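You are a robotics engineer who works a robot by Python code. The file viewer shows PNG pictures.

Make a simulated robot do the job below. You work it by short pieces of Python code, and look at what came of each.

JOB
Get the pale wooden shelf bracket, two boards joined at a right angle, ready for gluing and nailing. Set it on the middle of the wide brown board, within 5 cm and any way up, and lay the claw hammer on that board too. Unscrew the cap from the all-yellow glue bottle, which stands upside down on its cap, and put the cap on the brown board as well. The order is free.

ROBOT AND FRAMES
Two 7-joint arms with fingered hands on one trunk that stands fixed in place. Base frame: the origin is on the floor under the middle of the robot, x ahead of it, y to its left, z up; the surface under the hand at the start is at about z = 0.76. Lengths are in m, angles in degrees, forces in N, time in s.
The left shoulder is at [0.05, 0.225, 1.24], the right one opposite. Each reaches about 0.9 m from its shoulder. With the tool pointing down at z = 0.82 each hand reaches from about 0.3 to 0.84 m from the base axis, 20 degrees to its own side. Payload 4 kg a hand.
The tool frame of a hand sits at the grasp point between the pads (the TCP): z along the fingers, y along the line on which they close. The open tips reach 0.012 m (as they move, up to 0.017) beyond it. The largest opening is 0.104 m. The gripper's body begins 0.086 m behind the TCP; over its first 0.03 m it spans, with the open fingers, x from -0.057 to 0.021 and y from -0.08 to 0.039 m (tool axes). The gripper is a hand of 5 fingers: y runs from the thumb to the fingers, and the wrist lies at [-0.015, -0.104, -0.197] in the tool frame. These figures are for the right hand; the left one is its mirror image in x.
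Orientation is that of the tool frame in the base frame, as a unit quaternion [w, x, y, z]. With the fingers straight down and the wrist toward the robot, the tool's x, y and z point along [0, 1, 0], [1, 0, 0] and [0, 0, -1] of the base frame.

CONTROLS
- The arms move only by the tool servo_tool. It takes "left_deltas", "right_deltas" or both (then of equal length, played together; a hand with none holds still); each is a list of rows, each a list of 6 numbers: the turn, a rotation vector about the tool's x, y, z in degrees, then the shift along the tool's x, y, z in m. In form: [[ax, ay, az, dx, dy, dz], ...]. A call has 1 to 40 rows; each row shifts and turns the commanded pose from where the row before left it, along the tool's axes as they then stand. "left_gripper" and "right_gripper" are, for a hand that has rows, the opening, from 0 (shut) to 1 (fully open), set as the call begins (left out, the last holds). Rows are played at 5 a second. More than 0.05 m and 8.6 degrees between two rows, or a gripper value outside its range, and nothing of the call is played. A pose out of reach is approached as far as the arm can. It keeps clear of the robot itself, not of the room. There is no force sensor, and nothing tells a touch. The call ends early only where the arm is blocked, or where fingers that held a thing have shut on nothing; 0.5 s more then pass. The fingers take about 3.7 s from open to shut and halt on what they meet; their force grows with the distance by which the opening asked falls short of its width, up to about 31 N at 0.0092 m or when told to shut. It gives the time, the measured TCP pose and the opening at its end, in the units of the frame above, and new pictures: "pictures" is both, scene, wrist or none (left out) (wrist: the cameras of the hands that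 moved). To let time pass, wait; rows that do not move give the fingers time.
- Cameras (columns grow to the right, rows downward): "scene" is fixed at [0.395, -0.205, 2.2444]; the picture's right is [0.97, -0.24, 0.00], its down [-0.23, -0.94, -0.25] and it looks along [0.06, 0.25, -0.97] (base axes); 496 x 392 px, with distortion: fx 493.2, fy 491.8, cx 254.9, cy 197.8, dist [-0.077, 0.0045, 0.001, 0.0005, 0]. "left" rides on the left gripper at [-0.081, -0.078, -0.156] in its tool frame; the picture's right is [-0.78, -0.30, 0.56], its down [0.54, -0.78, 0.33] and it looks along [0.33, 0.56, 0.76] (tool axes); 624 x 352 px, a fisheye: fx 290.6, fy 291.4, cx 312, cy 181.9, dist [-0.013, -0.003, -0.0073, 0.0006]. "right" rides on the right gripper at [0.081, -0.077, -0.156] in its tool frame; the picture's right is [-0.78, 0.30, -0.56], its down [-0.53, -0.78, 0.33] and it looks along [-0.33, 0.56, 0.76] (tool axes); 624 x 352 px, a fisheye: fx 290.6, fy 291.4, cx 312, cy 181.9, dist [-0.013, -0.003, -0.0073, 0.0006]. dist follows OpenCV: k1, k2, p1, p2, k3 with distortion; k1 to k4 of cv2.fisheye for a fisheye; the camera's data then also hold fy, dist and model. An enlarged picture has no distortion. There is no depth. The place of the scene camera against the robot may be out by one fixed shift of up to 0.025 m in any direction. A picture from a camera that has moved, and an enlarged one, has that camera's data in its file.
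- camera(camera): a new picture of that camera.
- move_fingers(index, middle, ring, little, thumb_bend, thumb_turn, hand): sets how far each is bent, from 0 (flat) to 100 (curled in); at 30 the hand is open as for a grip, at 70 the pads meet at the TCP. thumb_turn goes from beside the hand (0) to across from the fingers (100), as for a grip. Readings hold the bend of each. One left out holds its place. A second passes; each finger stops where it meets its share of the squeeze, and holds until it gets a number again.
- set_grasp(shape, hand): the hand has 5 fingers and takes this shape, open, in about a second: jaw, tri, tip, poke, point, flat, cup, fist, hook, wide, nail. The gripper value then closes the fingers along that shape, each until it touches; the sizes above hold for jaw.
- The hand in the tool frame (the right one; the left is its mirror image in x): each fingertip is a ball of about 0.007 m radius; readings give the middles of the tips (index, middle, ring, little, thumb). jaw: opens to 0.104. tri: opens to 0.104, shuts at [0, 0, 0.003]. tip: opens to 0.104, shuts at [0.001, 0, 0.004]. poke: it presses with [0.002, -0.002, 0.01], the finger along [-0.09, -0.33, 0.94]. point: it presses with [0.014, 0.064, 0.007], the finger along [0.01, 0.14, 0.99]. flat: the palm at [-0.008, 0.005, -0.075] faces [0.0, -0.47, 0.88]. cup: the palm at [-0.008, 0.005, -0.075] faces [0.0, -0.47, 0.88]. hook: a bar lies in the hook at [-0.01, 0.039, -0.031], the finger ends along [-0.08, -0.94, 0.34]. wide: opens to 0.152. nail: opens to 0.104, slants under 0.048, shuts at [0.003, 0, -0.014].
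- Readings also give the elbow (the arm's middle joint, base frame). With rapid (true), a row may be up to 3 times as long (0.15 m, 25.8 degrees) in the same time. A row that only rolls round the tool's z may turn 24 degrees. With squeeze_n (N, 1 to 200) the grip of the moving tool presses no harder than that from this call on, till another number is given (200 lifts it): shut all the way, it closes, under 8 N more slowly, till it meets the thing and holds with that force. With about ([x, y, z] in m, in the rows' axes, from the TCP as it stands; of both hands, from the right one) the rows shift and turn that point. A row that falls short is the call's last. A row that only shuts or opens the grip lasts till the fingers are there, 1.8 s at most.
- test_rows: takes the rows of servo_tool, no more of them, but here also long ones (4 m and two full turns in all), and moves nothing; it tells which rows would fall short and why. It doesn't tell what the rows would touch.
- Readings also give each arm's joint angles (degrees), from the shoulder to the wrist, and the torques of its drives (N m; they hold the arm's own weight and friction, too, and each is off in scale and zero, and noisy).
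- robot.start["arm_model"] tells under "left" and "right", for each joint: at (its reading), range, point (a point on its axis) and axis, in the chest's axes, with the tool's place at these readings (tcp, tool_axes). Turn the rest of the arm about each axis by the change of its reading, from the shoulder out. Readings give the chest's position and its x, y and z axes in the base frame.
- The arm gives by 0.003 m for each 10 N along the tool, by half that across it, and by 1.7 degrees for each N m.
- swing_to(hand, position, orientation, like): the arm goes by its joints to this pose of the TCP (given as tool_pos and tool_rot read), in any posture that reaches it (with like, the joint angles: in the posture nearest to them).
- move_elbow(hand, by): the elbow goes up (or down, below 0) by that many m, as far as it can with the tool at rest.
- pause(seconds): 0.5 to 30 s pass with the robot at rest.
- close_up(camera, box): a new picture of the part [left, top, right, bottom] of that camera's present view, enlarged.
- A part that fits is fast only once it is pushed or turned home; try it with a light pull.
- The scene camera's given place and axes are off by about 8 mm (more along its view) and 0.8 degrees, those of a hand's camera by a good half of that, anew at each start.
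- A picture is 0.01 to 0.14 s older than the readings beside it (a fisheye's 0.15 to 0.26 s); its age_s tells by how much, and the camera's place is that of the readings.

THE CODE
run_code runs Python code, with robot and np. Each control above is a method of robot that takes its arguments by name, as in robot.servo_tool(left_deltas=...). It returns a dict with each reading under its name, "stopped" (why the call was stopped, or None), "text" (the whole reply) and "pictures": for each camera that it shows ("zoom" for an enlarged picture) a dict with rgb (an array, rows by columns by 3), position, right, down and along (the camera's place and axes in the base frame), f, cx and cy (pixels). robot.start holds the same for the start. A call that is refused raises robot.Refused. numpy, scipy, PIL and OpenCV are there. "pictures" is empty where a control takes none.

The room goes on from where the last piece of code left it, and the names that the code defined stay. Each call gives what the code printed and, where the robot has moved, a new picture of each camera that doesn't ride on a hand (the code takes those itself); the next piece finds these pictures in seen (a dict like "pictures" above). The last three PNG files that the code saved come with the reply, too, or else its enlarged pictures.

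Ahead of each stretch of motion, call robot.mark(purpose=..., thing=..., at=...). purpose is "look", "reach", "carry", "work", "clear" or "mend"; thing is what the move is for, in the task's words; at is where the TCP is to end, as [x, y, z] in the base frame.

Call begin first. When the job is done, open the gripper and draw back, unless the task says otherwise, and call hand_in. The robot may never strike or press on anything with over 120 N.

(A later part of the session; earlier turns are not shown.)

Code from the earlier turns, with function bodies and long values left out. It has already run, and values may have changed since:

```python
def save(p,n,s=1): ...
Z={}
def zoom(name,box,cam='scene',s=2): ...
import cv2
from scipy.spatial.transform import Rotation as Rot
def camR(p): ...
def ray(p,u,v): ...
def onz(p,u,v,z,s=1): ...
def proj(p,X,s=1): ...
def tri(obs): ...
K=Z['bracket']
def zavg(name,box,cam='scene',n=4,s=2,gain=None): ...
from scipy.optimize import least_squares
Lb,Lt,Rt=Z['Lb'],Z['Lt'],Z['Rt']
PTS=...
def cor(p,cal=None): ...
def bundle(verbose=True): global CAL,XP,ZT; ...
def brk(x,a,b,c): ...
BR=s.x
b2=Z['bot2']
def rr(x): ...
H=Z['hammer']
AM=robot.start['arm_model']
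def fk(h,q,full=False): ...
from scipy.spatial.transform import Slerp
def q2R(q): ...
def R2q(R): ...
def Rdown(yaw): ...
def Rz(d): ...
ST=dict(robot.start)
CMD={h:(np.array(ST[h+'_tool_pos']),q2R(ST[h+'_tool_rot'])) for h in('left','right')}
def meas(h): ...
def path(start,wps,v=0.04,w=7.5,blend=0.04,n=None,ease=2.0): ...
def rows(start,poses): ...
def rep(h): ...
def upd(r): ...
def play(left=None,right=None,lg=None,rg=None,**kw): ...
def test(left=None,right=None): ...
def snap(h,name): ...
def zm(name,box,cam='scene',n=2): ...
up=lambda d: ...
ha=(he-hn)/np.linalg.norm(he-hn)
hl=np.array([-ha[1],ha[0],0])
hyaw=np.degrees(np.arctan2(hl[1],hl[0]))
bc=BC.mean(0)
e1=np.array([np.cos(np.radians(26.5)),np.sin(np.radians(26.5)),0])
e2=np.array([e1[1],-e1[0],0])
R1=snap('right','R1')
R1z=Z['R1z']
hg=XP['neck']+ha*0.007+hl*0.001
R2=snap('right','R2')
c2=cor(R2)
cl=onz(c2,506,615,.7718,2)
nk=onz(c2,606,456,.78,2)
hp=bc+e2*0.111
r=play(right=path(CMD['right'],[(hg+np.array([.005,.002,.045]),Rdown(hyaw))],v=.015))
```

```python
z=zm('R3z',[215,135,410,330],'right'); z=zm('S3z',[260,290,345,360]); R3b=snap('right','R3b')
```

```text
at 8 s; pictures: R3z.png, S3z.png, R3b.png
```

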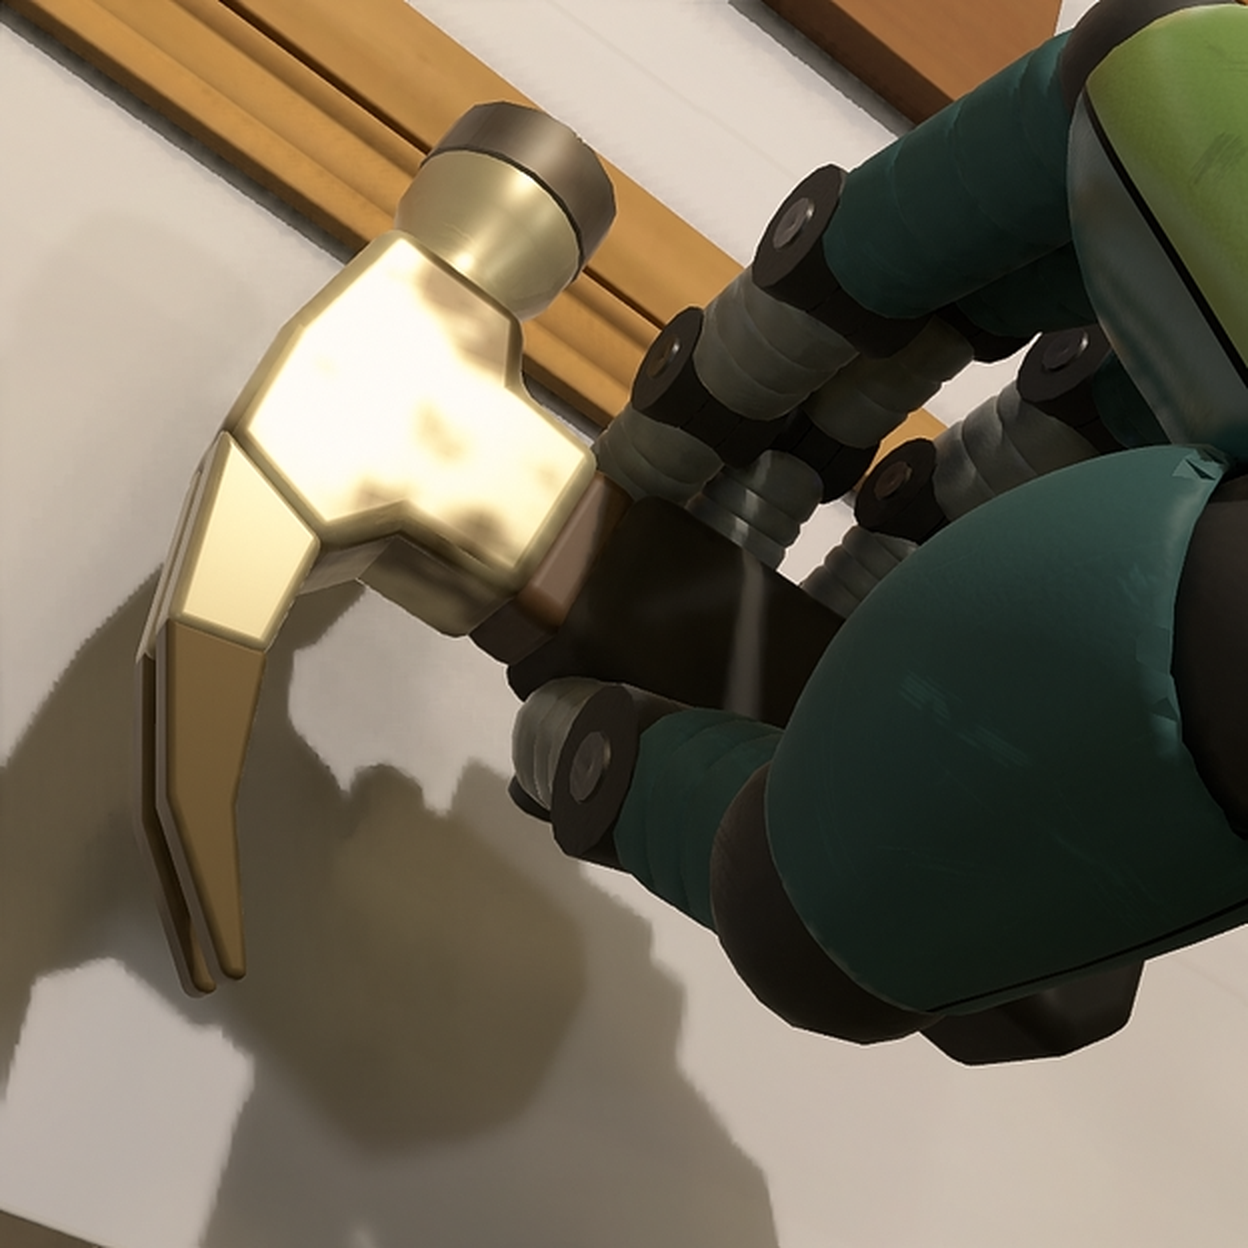

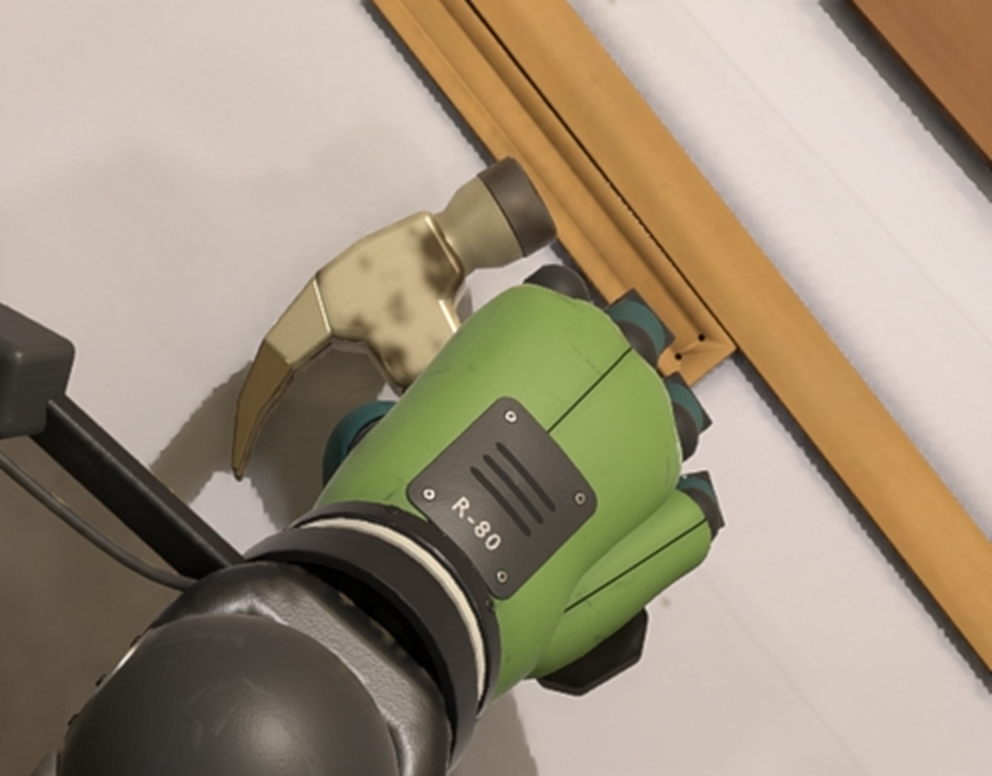

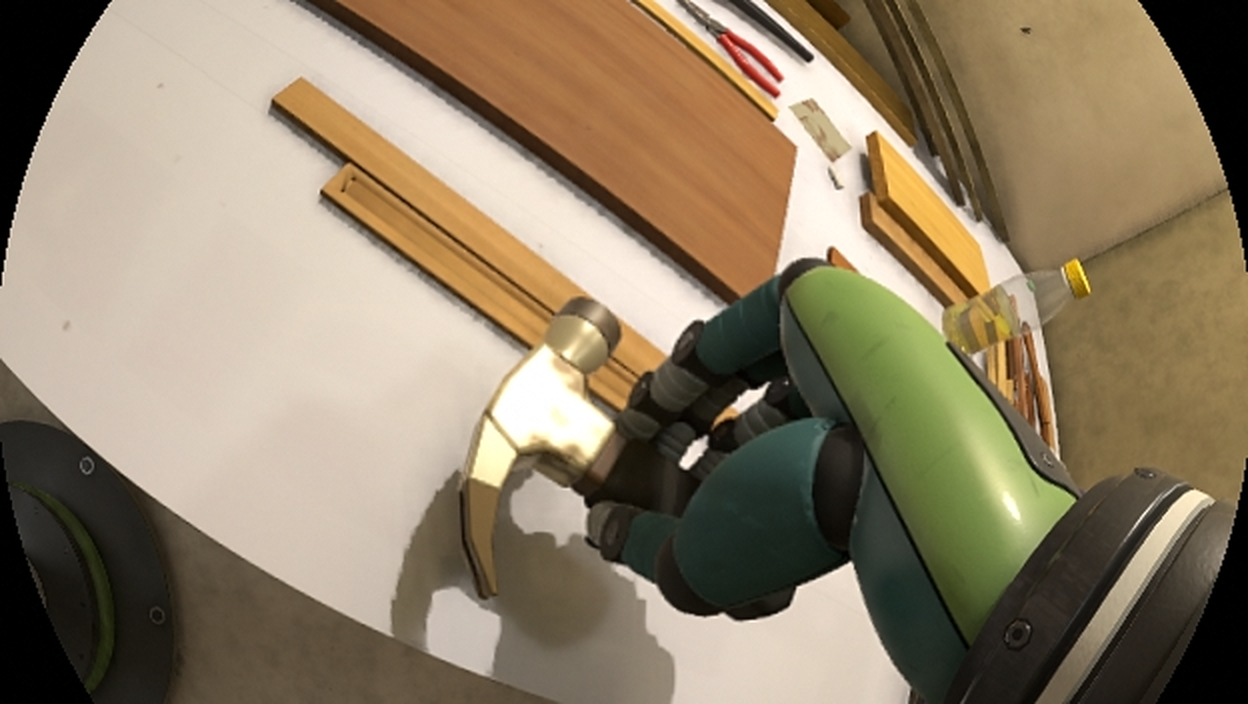

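```python
def T3(*o): return tri([(cor(Z[p] if isinstance(p,str) else p),u,v,2) for p,u,v in o])
for a,b in [((238,476),(234,977)),((428,214),(400,234)),((319,275),(243,428)),((582,694),(1060,1055)),((330,337),(322,530))]: print(T3(('S3z',*a),('R3z',*b)))
print(onz(cor(H),434,194,.783,2),onz(cor(H),333,283,.783,2))
```

```text
(array([ 0.4648, -0.2301,  0.8103]), [0.0004, 0.0004])
(array([ 0.5288, -0.1771,  0.8158]), [0.001, 0.001])
(array([ 0.4973, -0.1856,  0.8157]), [0.0007, 0.0007])
(array([ 0.5345, -0.3032,  0.8259]), [0.0013, 0.0013])
(array([ 0.4962, -0.2005,  0.8187]), [0.0018, 0.0018])
[ 0.5118 -0.1783  0.783 ] [ 0.4822 -0.1931  0.783 ]
at 8 s; pictures: none, as the robot has not moved
```

```python
Rp=Rdown(30)@Rot.from_euler('y',8,degrees=True).as_matrix(); print(Rp[:,0])
hp=bc+e2*0.112; hp[2]=.793
r=play(right=path(CMD['right'],[((hg+hp)/2+up(.065),Rp),(hp+up(.05),Rp),(hp,Rp)],v=.025,blend=.025,ease=3))
R4=snap('right','R4'); print(ST['right_fingertips']); z=zm('S4z',[300,220,420,325])
```

```text
[-0.4951  0.8576  0.1392]
right t 11.8 pos [ 0.7466 -0.1075  0.7926] err [ 0.0003 -0.0025 -0.0004] rot err [ 0.1  0.2 -0.2] w 0.0125 bend [63.0, 65.0, 67.0, 70.0, 62.0, 100.0] 
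  q [60.5, 3.4, -38.4, 19.7, 61.7, -45.8, -31.3] tq [25.67, -0.12, 0.65, 7.56, 0.66, 0.77, -0.01] elbow [0.3587, -0.2322, 1.0808]
[[0.0042, 0.0158, 0.0048], [-0.0113, 0.0132, 0.0025], [-0.0282, 0.0128, 0.0007], [-0.0433, 0.0097, -0.0117], [-0.0006, -0.0191, 0.0033]]
at 12 s; pictures: scene, R4.png, S4z.png
```

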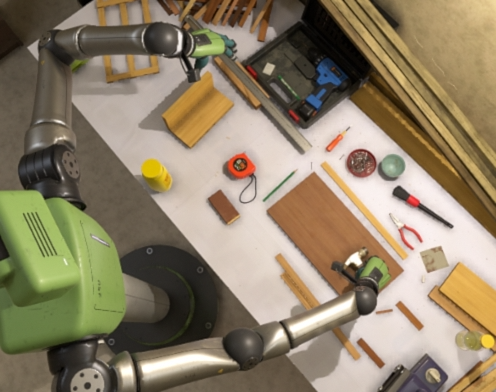

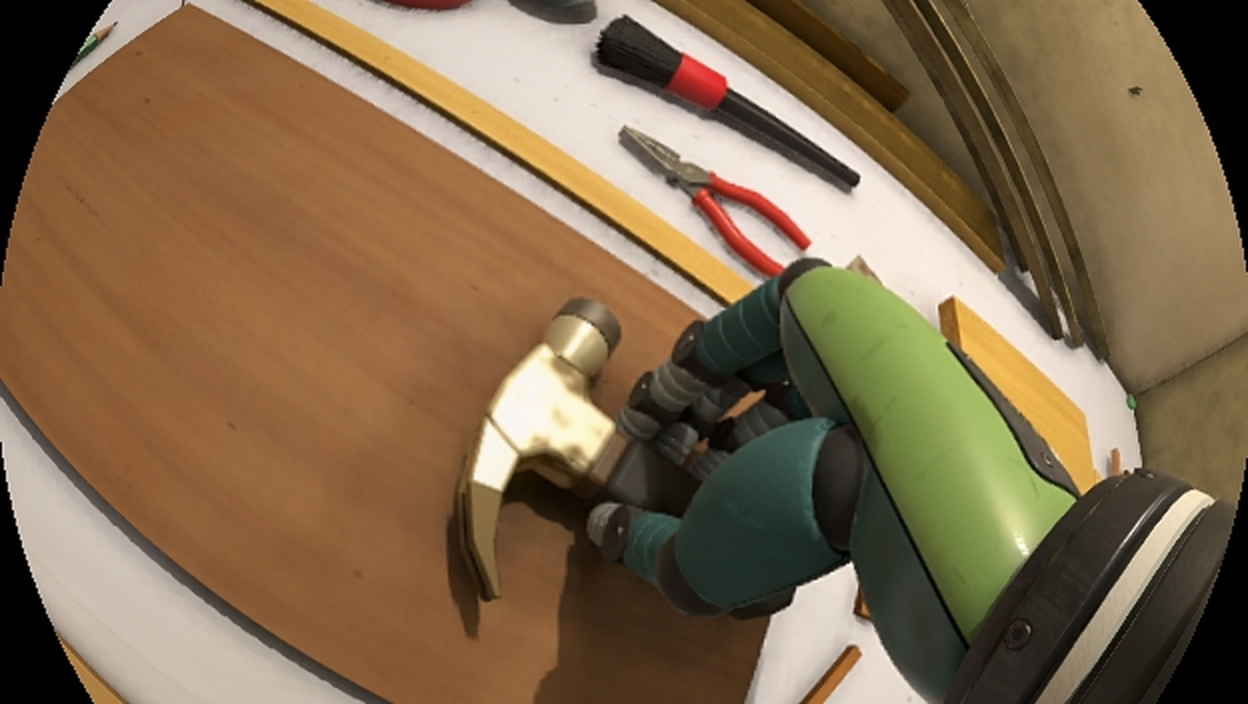

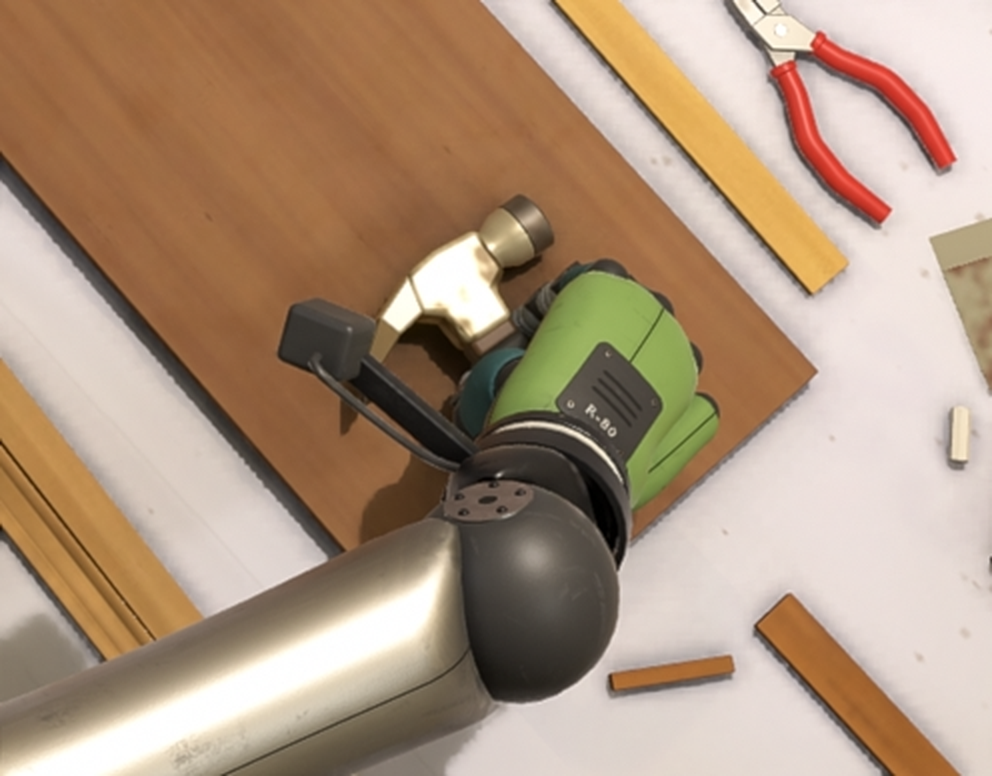

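```python
def ik(h,p,R,q0,wq=0.0005,qref=None):
    lo,hi=np.array(AM[h]['range']).T; q0=np.clip(q0,lo+1.1,hi-1.1); qr=q0 if qref is None else qref
    def f(q):
        pp,RR=fk(h,q); return np.r_[(pp-p)*10,Rot.from_matrix(RR@R.T).as_rotvec()*2,(q-qr)*wq*0.1]
    s=least_squares(f,q0,bounds=(lo+1,hi-1),max_nfev=60); return s.x,np.linalg.norm(s.fun[:6])
def Rside(az,hand='right',pitch=0):
    a=np.radians(az); z=np.array([np.cos(a),np.sin(a),0]); x=np.array([0,0,1. if hand=='right' else -1.]); R=np.array([x,np.cross(z,x),z]).T
    return R@Rot.from_euler('y',-pitch if hand=='right' else pitch,degrees=True).as_matrix()
CAP=np.array([.2178,.3022,.911])
for az in (105,120,135,150):
    print(az,end=' '); R=Rside(az); g=np.array([*CAP[:2],.84])
    test(right=[(hp+up(.06),Rp),(np.array([.42,-.03,.89]),Rside(110)),(g-R[:,2]*.09,R),(g,R)])
rng=np.random.default_rng(0)
lo,hi=np.array(AM['left']['range']).T
for yaw in range(-200,100,20):
    sols=[]
    for k in range(6):
        q0=np.array(AM['left']['at'])+rng.normal(0,35,7)*(k>0)
        q,e=ik('left',CAP-up(.005),Rdown(yaw),q0)
        if e<.01: sols.append(q)
    print(yaw,len(sols),[ (q.round(0),fk('left',q,True)[2][3].round(2)) for q in sols[:2]])
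```

```text
105 right hand would fall short: row 4 (row 4: the arm would meet the robot's body; short by 0.011 m and 0.0 degrees; another posture of the arm reaches the last pose)
right fingertips at the last pose, as now bent (base frame): [[0.232, 0.311, 0.844], [0.232, 0.309, 0.829], [0.23, 0.305, 0.812], [0.232, 0.293, 0.797], [0.2, 0.3, 0.839]]
120 every row is in reach
right fingertips at the last pose, as now bent (base frame): [[0.229, 0.314, 0.844], [0.229, 0.312, 0.829], [0.229, 0.308, 0.812], [0.233, 0.297, 0.797], [0.201, 0.295, 0.839]]
135 every row is in reach
right fingertips at the last pose, as now bent (base frame): [[0.226, 0.316, 0.844], [0.227, 0.314, 0.829], [0.227, 0.311, 0.812], [0.234, 0.301, 0.797], [0.203, 0.291, 0.839]]
150 every row is in reach
right fingertips at the last pose, as now bent (base frame): [[0.222, 0.318, 0.844], [0.223, 0.316, 0.829], [0.225, 0.313, 0.812], [0.234, 0.305, 0.797], [0.207, 0.287, 0.839]]
-200 0 []
-180 2 [(array([  16.,   66.,  -36.,  133.,   92., -114., -120.]), array([0.11, 0.54, 1.1 ])), (array([  16.,   66.,  -36.,  133.,   92., -114., -120.]), array([0.11, 0.54, 1.1 ]))]
-160 3 [(array([  -1.,   63.,  -15.,  131.,   94., -112., -108.]), array([0.07, 0.53, 1.07])), (array([  25.,   77.,  -48.,  131.,  101.,  -94., -111.]), array([0.1 , 0.56, 1.16]))]
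-140 5 [(array([ -12.,   74.,   -9.,  131.,  101.,  -91., -100.]), array([0.05, 0.56, 1.14])), (array([ -13.,   52.,    5.,  131.,   93., -114.,  -97.]), array([0.02, 0.5 , 1.03]))]
-120 5 [(array([  1.,  96., -34., 132., 114., -59., -97.]), array([0.07, 0.57, 1.27])), (array([ -20.,   43.,   18.,  132.,   90., -114.,  -86.]), array([-0.02,  0.47,  1.  ]))]
-100 5 [(array([-32.,  45.,  26., 134.,  91., -98., -75.]), array([-0.06,  0.48,  1.03])), (array([  83.,  -22.,  115.,  134.,  -88., -106.,  143.]), array([0.38, 0.11, 1.19]))]
-80 6 [(array([-38.,  39.,  33., 138.,  86., -91., -64.]), array([-0.1 ,  0.45,  1.02])), (array([ 54., 106., -94., 138., 108., -36., -71.]), array([-0.01,  0.57,  1.28]))]
-60 6 [(array([-46.,  33.,  37., 143.,  79., -82., -50.]), array([-0.14,  0.43,  1.03])), (array([  71.,  112., -112.,  143.,   90.,  -30.,  -44.]), array([-0.06,  0.56,  1.27]))]
-40 0 []
-20 0 []
0 0 []
20 0 []
40 0 []
60 0 []
80 0 []
at 12 s; pictures: scene
```

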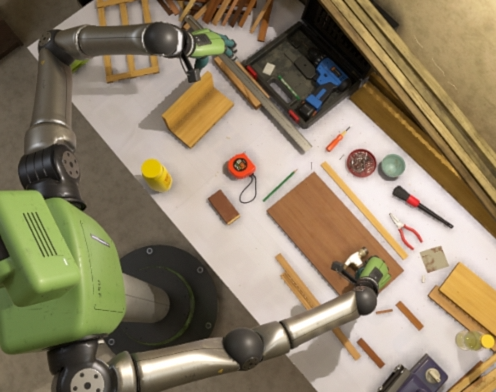

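```python
stg=np.array([.42,-.02,.88])
robot.mark(purpose='clear',thing='claw hammer',at=stg.tolist())
r=play(right=[CMD['right']],rg=.48)
ps=path(CMD['right'],[(hp+np.array([-.005,0,.07]),Rp),(np.array([.62,-.08,.91]),Slerp([0,1],Rot.from_matrix([Rp,Rside(125)]))(.35).as_matrix()),(stg,Rside(125))],blend=.03)
test(right=ps)
r=play(right=ps,rg=1)
R5=snap('right','R5'); z=zm('S5z',[250,160,420,325]); print(proj(cor(R5),[CAP,CAP-up(.15)]))
```

```text
right t 13.3 pos [ 0.7468 -0.1054  0.7929] err [ 0.0005 -0.0004 -0.0001] rot err [ 0.1  0.  -0.3] w 0.0496 bend [51.0, 51.0, 51.0, 51.0, 51.0, 100.0] 
  q [60.8, 3.0, -38.2, 18.8, 62.0, -45.7, -31.9] tq [22.91, -0.37, 0.21, 6.11, 0.35, 0.62, -0.1] elbow [0.3637, -0.232, 1.084]
every row is in reach
right fingertips at the last pose, as now bent (base frame): [[0.445, 0.002, 0.886], [0.445, 0.002, 0.869], [0.447, -0.002, 0.852], [0.457, -0.01, 0.837], [0.392, -0.037, 0.88]]
right t 16.7 pos [ 0.4208 -0.0201  0.8794] err [ 0.0008 -0.0001 -0.0006] rot err [ 0.1  0.  -0.2] w 0.1036 bend [30.0, 30.0, 30.0, 33.0, 30.0, 97.0] 
  q [10.4, 16.4, -18.6, 79.9, 110.4, -73.3, -5.0] tq [12.78, 1.81, 1.03, 7.25, 1.08, -0.02, -0.25] elbow [0.1314, -0.3187, 0.9129]
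[[185.1076 255.4488]
 [253.9586 291.7559]]
at 17 s; pictures: scene, R5.png, S5z.png
```

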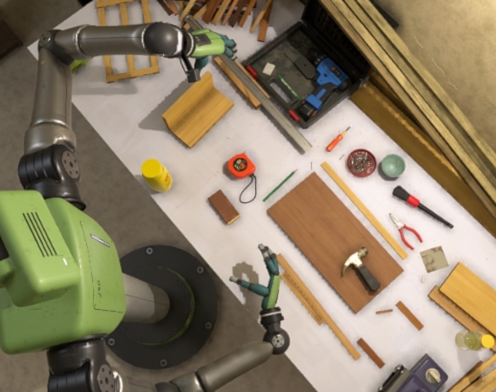

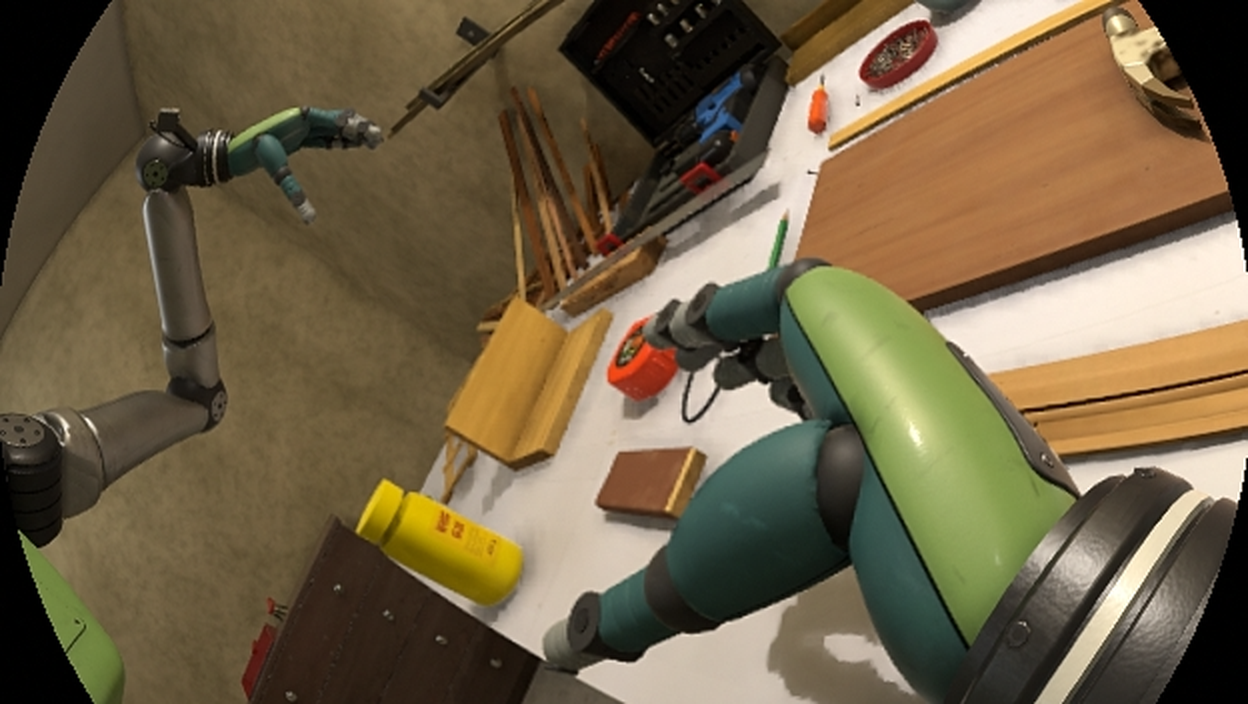

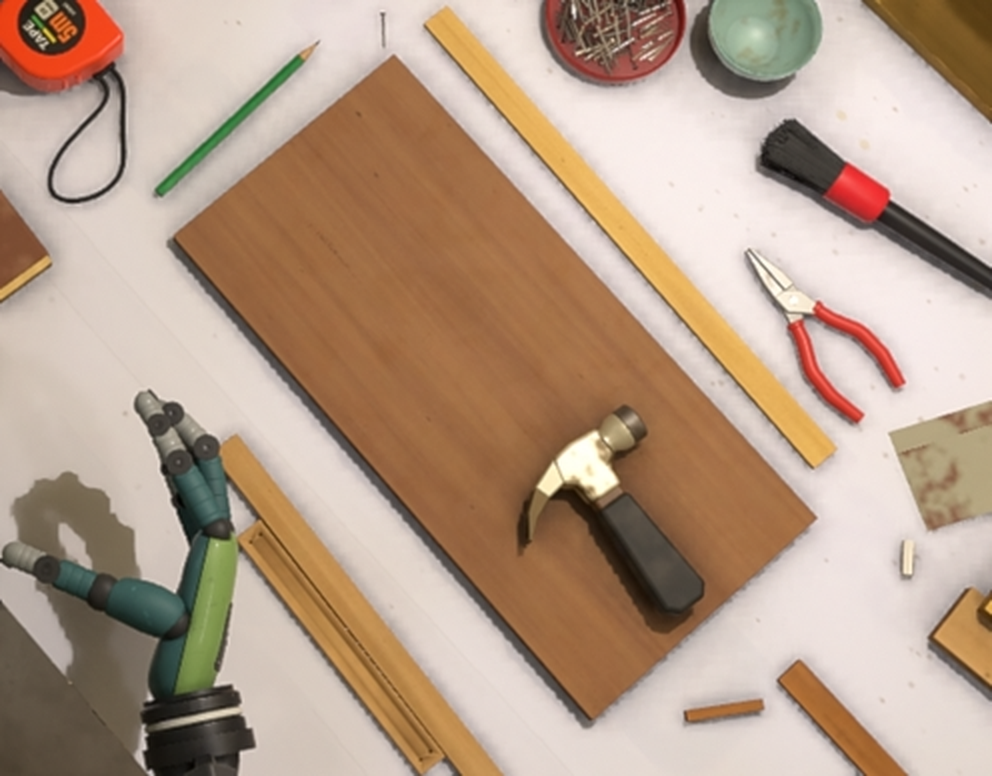

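```python
def look(name,cam,X,half,n=2,upv=(0,0,1),size=1100):
    """enlarge around world point X and re-render it upright"""
    p=robot.camera(camera=cam)['pictures'][cam]; p['cam']=cam; c=cor(p); X=np.array(X,float)
    d=X-c['position']; D=np.linalg.norm(d); d/=D; rt=np.cross(d,upv); rt/=np.linalg.norm(rt); dn=np.cross(d,rt)
    uv=proj(c,[X+half*(np.cos(a)*rt+np.sin(a)*dn) for a in np.arange(0,6.28,.5)])
    Hh,W=p['rgb'].shape[:2]; box=[max(0,uv[:,0].min()),max(0,uv[:,1].min()),min(W,uv[:,0].max()),min(Hh,uv[:,1].max())]
    ims=[]
    for i in range(n):
        z=robot.close_up(camera=cam,box=[int(b) for b in box])['pictures']['zoom']; ims.append(np.asarray(z['rgb'],float))
    z=dict(z); z['cam']=cam; cz=cor(z); Rv=np.array([rt,dn,d]).T; f=size/2*D/half
    Kv=np.array([[f,0,(size-1)/2],[0,f,(size-1)/2],[0,0,1]]); Kz=np.array([[z['f'],0,z['cx']],[0,z['f'],z['cy']],[0,0,1]])
    Hm=Kv@Rv.T@camR(cz)@np.linalg.inv(Kz)
    im=cv2.warpPerspective(np.mean(ims,0).astype('uint8'),Hm,(size,size),flags=cv2.INTER_CUBIC)
    v=dict(position=cz['position'],right=rt,down=dn,along=d,f=f,cx=(size-1)/2,cy=(size-1)/2,rgb=im); Z[name]=v; save(v,name+'.png'); return v
V1=look('V1','right',CAP-up(.075),.10)
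V2=look('V2','right',brk(BR,.5,1,1)+up(.03),.13)
```

```text
at 17 s; pictures: V1.png, V2.png
```

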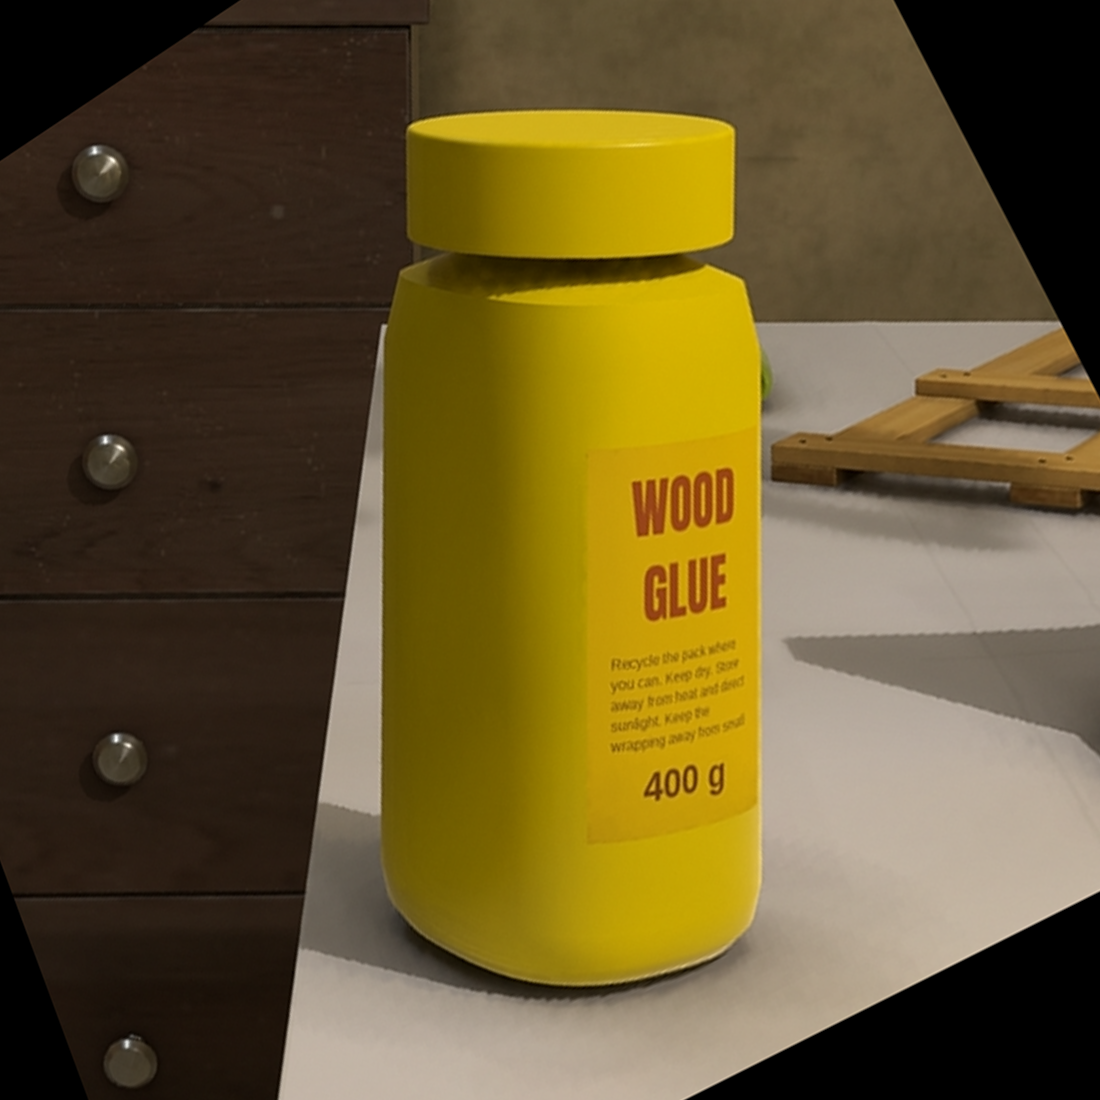

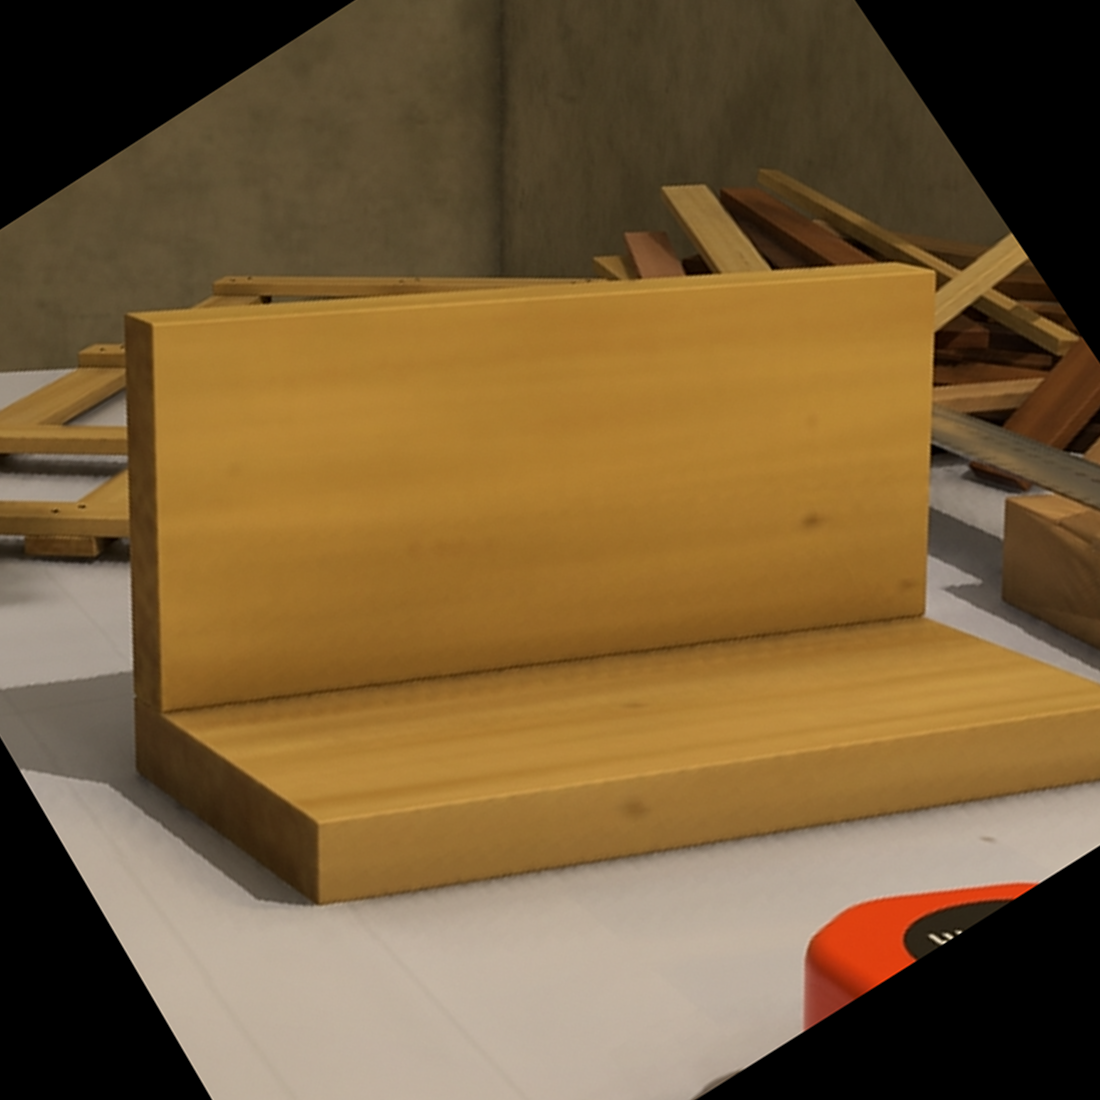

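```python
def raw(v,p,u,w):
    o,d=ray(v,u,w); return (p,*proj(cor(p),o+d,2)[0])
for n,uv in {'tni':(153,324),'tfi':(934,269),'tfo':(898,262),'inear':(163,712),'ifar':(923,614),'bnear':(318,823),'T1':(988,839)}.items(): PTS[n].append(raw(V2,R5,*uv))
PTS['tno']=[(K,170,436),(Lt,739,887),raw(V2,R5,125,314)]
PTS['Tb']=[(K,435,739),raw(V2,R5,320,904)]
PTS['cap']=[(b2,387.5,239),raw(V1,R5,571,127),(Lt,*proj(cor(Lt),[.2175,.3022,.911],2)[0])]
vb={k:raw(V1,R5,*uv) for k,uv in dict(capL=(406,180),capR=(735,180),capB=(571,234),sh=(571,278),bL=(383,600),bR=(762,600),bL2=(382,850),bR2=(762,870),bL3=(385,360),bR3=(760,360)).items()}
bundle()
CAP=XP['cap'].copy()
for k,(p,u,w) in vb.items():
    o,d=ray(cor(p),(u+.5)/2-.5,(w+.5)/2-.5); t=((CAP-o)[:2]@d[:2])/(d[:2]@d[:2]); X=o+t*d; print(k,X,np.linalg.norm((X-CAP)[:2]))
bg=(XP['tni']+XP['tno']+XP['tfi']+XP['tfo'])/4; dd=XP['tfi']+XP['tfo']-XP['tni']-XP['tno']; bth=np.degrees(np.arctan2(dd[1],dd[0])); print(bg,bth)
S5=cor(Z['S5z']); BC=np.array([onz(S5,*uv,0.772,2) for uv in [(394,54),(173,238),(591,719),(816,518)]]); bc=BC.mean(0)
for uv in [(622,404),(572,440),(553,462),(683,611),(704,594)]:
    d=onz(S5,*uv,.786,2)-bc; print(d@e1,d@e2)
```

```text
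cost 8.542051711629956 max 1.6303803478492838 zt 0.7604858583116382
{'scene': array([ 0.0021, -0.0076,  0.0004,  0.0021,  0.0003, -0.0033]), 'left': array([ 0.0016, -0.0004,  0.0005,  0.0006,  0.0018, -0.0007]), 'right': array([-0.0004,  0.    , -0.001 , -0.0082, -0.0002,  0.0013])}
bfar [0.5025 0.5057 0.7778] [array([-2.1,  1.6]), array([0.3, 0.6]), array([ 0.1, -0.7])]
bnear [0.334  0.3892 0.7809] [array([-1.8, -0.6]), array([-0.3,  0.9]), array([-1.2, -1.9])]
ifar [0.4529 0.5781 0.7791] [array([-0.5, -1.1]), array([-0.3,  0.2]), array([ 0.2, -0.2])]
inear [0.283  0.4627 0.7781] [array([1.6, 0.7]), array([ 0.3, -0.7]), array([1. , 1.4])]
tfi [0.4523 0.5777 0.867 ] [array([0.8, 0.9]), array([ 0.3, -0.2]), array([-0.5,  0.5])]
tfo [0.443  0.5927 0.8663] [array([ 1.8, -1.9]), array([-0.4, -0.3]), array([-0.4,  1. ])]
tni [0.2833 0.4619 0.8676] [array([ 1.1, -1.3]), array([-0.4, -0.3]), array([-0.7,  0.7])]
T1 [0.4676 0.4527 0.7605] [array([-0.7,  0.2]), array([-0.1,  0.3]), array([ 0.1, -0.2]), array([ 0. , -1.2])]
T2 [0.4581 0.3985 0.7605] [array([-0.3,  0.4]), array([-0.1, -0. ]), array([0.4, 0.1])]
T3 [0.5415 0.4265 0.7605] [array([-0.9,  0.4]), array([0.1, 0.3]), array([-0.1, -0.3])]
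T4 [0.2509 0.212  0.7605] [array([0.5, 0.3]), array([ 0.1, -0.2])]
c1 [0.6941 0.2199 0.7727] [array([-0.1,  0.5]), array([-0.9, -1.4]), array([-0.7, -0.2])]
c2 [0.5175 0.1325 0.7697] [array([-0.6,  0.1]), array([-0.2,  0.1]), array([ 1.1, -0.6])]
c4 [ 0.8737 -0.1454  0.773 ] [array([ 0.5, -0.5]), array([0.8, 0.3]), array([0.7, 0.8]), array([-2.4, -0.1])]
pen [0.6482 0.2429 0.7667] [array([-0.2,  0.2]), array([-0.3,  0.6]), array([ 0.7, -0.7])]
nail [0.6943 0.2431 0.7603] [array([-0.1, -0.3]), array([0.4, 0.4]), array([0.5, 0.3])]
hole1 [ 0.5867 -0.2299  0.7669] [array([-0. ,  0.2]), array([-0.3, -0.6])]
hole2 [ 0.5941 -0.2266  0.7667] [array([-0. , -0.1]), array([0.2, 0.4])]
neck [ 0.5108 -0.221   0.7824] [array([ 0. , -0.4]), array([0.3, 1. ])]
claw [ 0.4573 -0.2417  0.7748] [array([ 0.2, -0.3]), array([-0.3,  1.6])]
hc [ 0.522  -0.2204  0.7862] [array([-0. ,  0.6]), array([-0.6, -1.9])]
tno [0.2738 0.4758 0.8668] [array([ 0.4, -0. ]), array([-0.7,  1.6]), array([-0.,  1.])]
Tb [0.3335 0.3902 0.7605] [array([-0.1,  0. ]), array([ 1.1, -0.1])]
cap [0.2178 0.3015 0.9113] [array([ 0. , -0.1]), array([-0.4,  1.6]), array([ 0.5, -0.4])]
capL [0.1933 0.2886 0.9026] 0.027688203493334097
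capR [0.2461 0.3127 0.9025] 0.030453930443858183
capB [0.2191 0.3021 0.8928] 0.001463130882010343
sh [0.2191 0.3021 0.8849] 0.0014465713996587933
bL [0.1888 0.2859 0.8263] 0.03296386656507026
bR [0.2515 0.3144 0.8263] 0.03611964223145359
bL2 [0.188  0.2854 0.7786] 0.03391387369984026
bR2 [0.2521 0.3146 0.7746] 0.036739655341376264
bL3 [0.1897 0.2864 0.8705] 0.03189942350734811
bR3 [0.2507 0.3141 0.8704] 0.035233181287209814
[0.3631 0.527  0.8669] 34.5391084742055
0.04910319928327258 0.06969650046185262
0.00856900746593394 0.06585266744103349
-0.010397847620105042 0.06830336676682179
-0.012208971955081247 0.18993666845030382
0.005235155128119354 0.19088295524879564
at 17 s; pictures: none, as the robot has not moved
```

```python
bg=np.array([.3631,.527,.837]); Rb=Rdown(bth-90); bg=bg-Rb[:,0]*.004
bp=bc-e2*(.0445+.006)-e1*.004; bp[2]=bg[2]+.012; Rbp=Rdown(26.5-90)
test(left=[(bg+up(.08),Rb),(bg,Rb),(bg+up(.09),Rb),(bp+up(.07),Rbp),(bp,Rbp)])
robot.mark(purpose='reach',thing='pale wooden shelf bracket',at=bg.tolist())
r=play(left=path(CMD['left'],[(bg+up(.09),Rb),(bg,Rb)],v=.03,blend=.03),lg=.55)
L1=snap('left','L1')
```

```text
every row is in reach
left fingertips at the last pose, as now bent (base frame): [[0.691, -0.016, 0.846], [0.707, -0.01, 0.845], [0.723, -0.003, 0.849], [0.735, 0.007, 0.868], [0.644, 0.091, 0.847]]
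left t 20.1 pos [0.3599 0.5265 0.8365] err [ 0.0001  0.0018 -0.0005] rot err [-0.2 -0.1  0.1] w 0.0571 bend [48.0, 48.0, 48.0, 48.0, 48.0, 100.0] 
  q [-14.4, 47.7, 28.6, 87.6, 84.7, -86.2, -75.4] tq [4.5, 14.3, 7.27, 5.85, 0.71, 0.33, 0.01] elbow [0.0101, 0.49, 1.0136]
at 20 s; pictures: scene, L1.png
```

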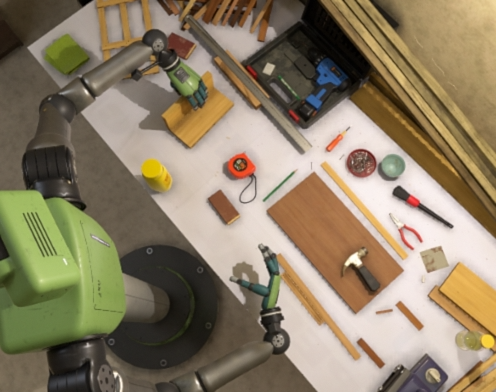

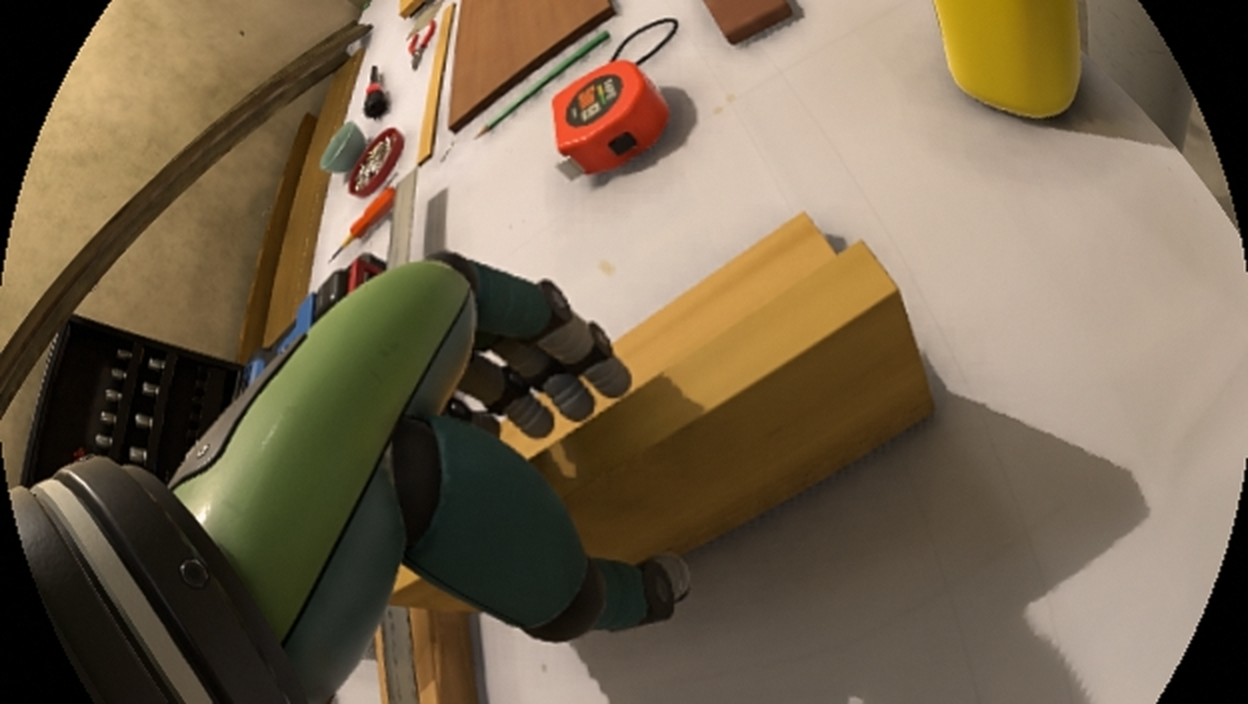

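```python
V3=look('V3','left',CAP-up(.11),.08)
r=play(left=[CMD['left']],lg=0); print(ST['left_fingertips'])
robot.mark(purpose='carry',thing='pale wooden shelf bracket',at=bp.tolist())
r=play(left=path(CMD['left'],[(bg+np.array([.004,-.008,.06]),Rb)],v=.018)); print(ST['left_fingertips'])
V4=look('V4','right',brk(BR,.5,1,1)+up(.08)+np.array([.02,-.02,0]),.16); z=zm('S6z',[148,60,248,153])
```

```text
left t 22.6 pos [0.3597 0.5265 0.837 ] err [-0.0001  0.0018  0.    ] rot err [-0.1  0.1  0.1] w 0.007 bend [67.0, 68.0, 68.0, 70.0, 63.0, 100.0] 
  q [-14.4, 47.8, 28.5, 87.6, 84.8, -86.3, -75.5] tq [4.14, 14.51, 7.3, 5.53, 0.84, 0.37, 0.11] elbow [0.0091, 0.4925, 1.0169]
[[-0.0065, 0.009, 0.0044], [0.0123, 0.0105, 0.0028], [0.0266, 0.0103, -0.0004], [0.0429, 0.0092, -0.0121], [-0.0022, -0.0176, 0.003]]
left t 24.3 pos [0.3652 0.5175 0.8966] err [ 0.0014  0.0008 -0.0004] rot err [-0.3  0.   0.3] w 0.0064 bend [64.0, 68.0, 70.0, 71.0, 63.0, 100.0] 
  q [-14.6, 50.9, 32.3, 94.0, 87.3, -90.3, -67.8] tq [6.23, 15.63, 8.64, 5.64, 1.1, 0.47, 0.02] elbow [0.0142, 0.5042, 1.0291]
[[-0.0062, 0.0123, 0.005], [0.0123, 0.0105, 0.0028], [0.0285, 0.0087, -0.0004], [0.0422, 0.0064, -0.0126], [-0.0021, -0.0151, 0.0025]]
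at 24 s; pictures: scene, V3.png, V4.png, S6z.png
```

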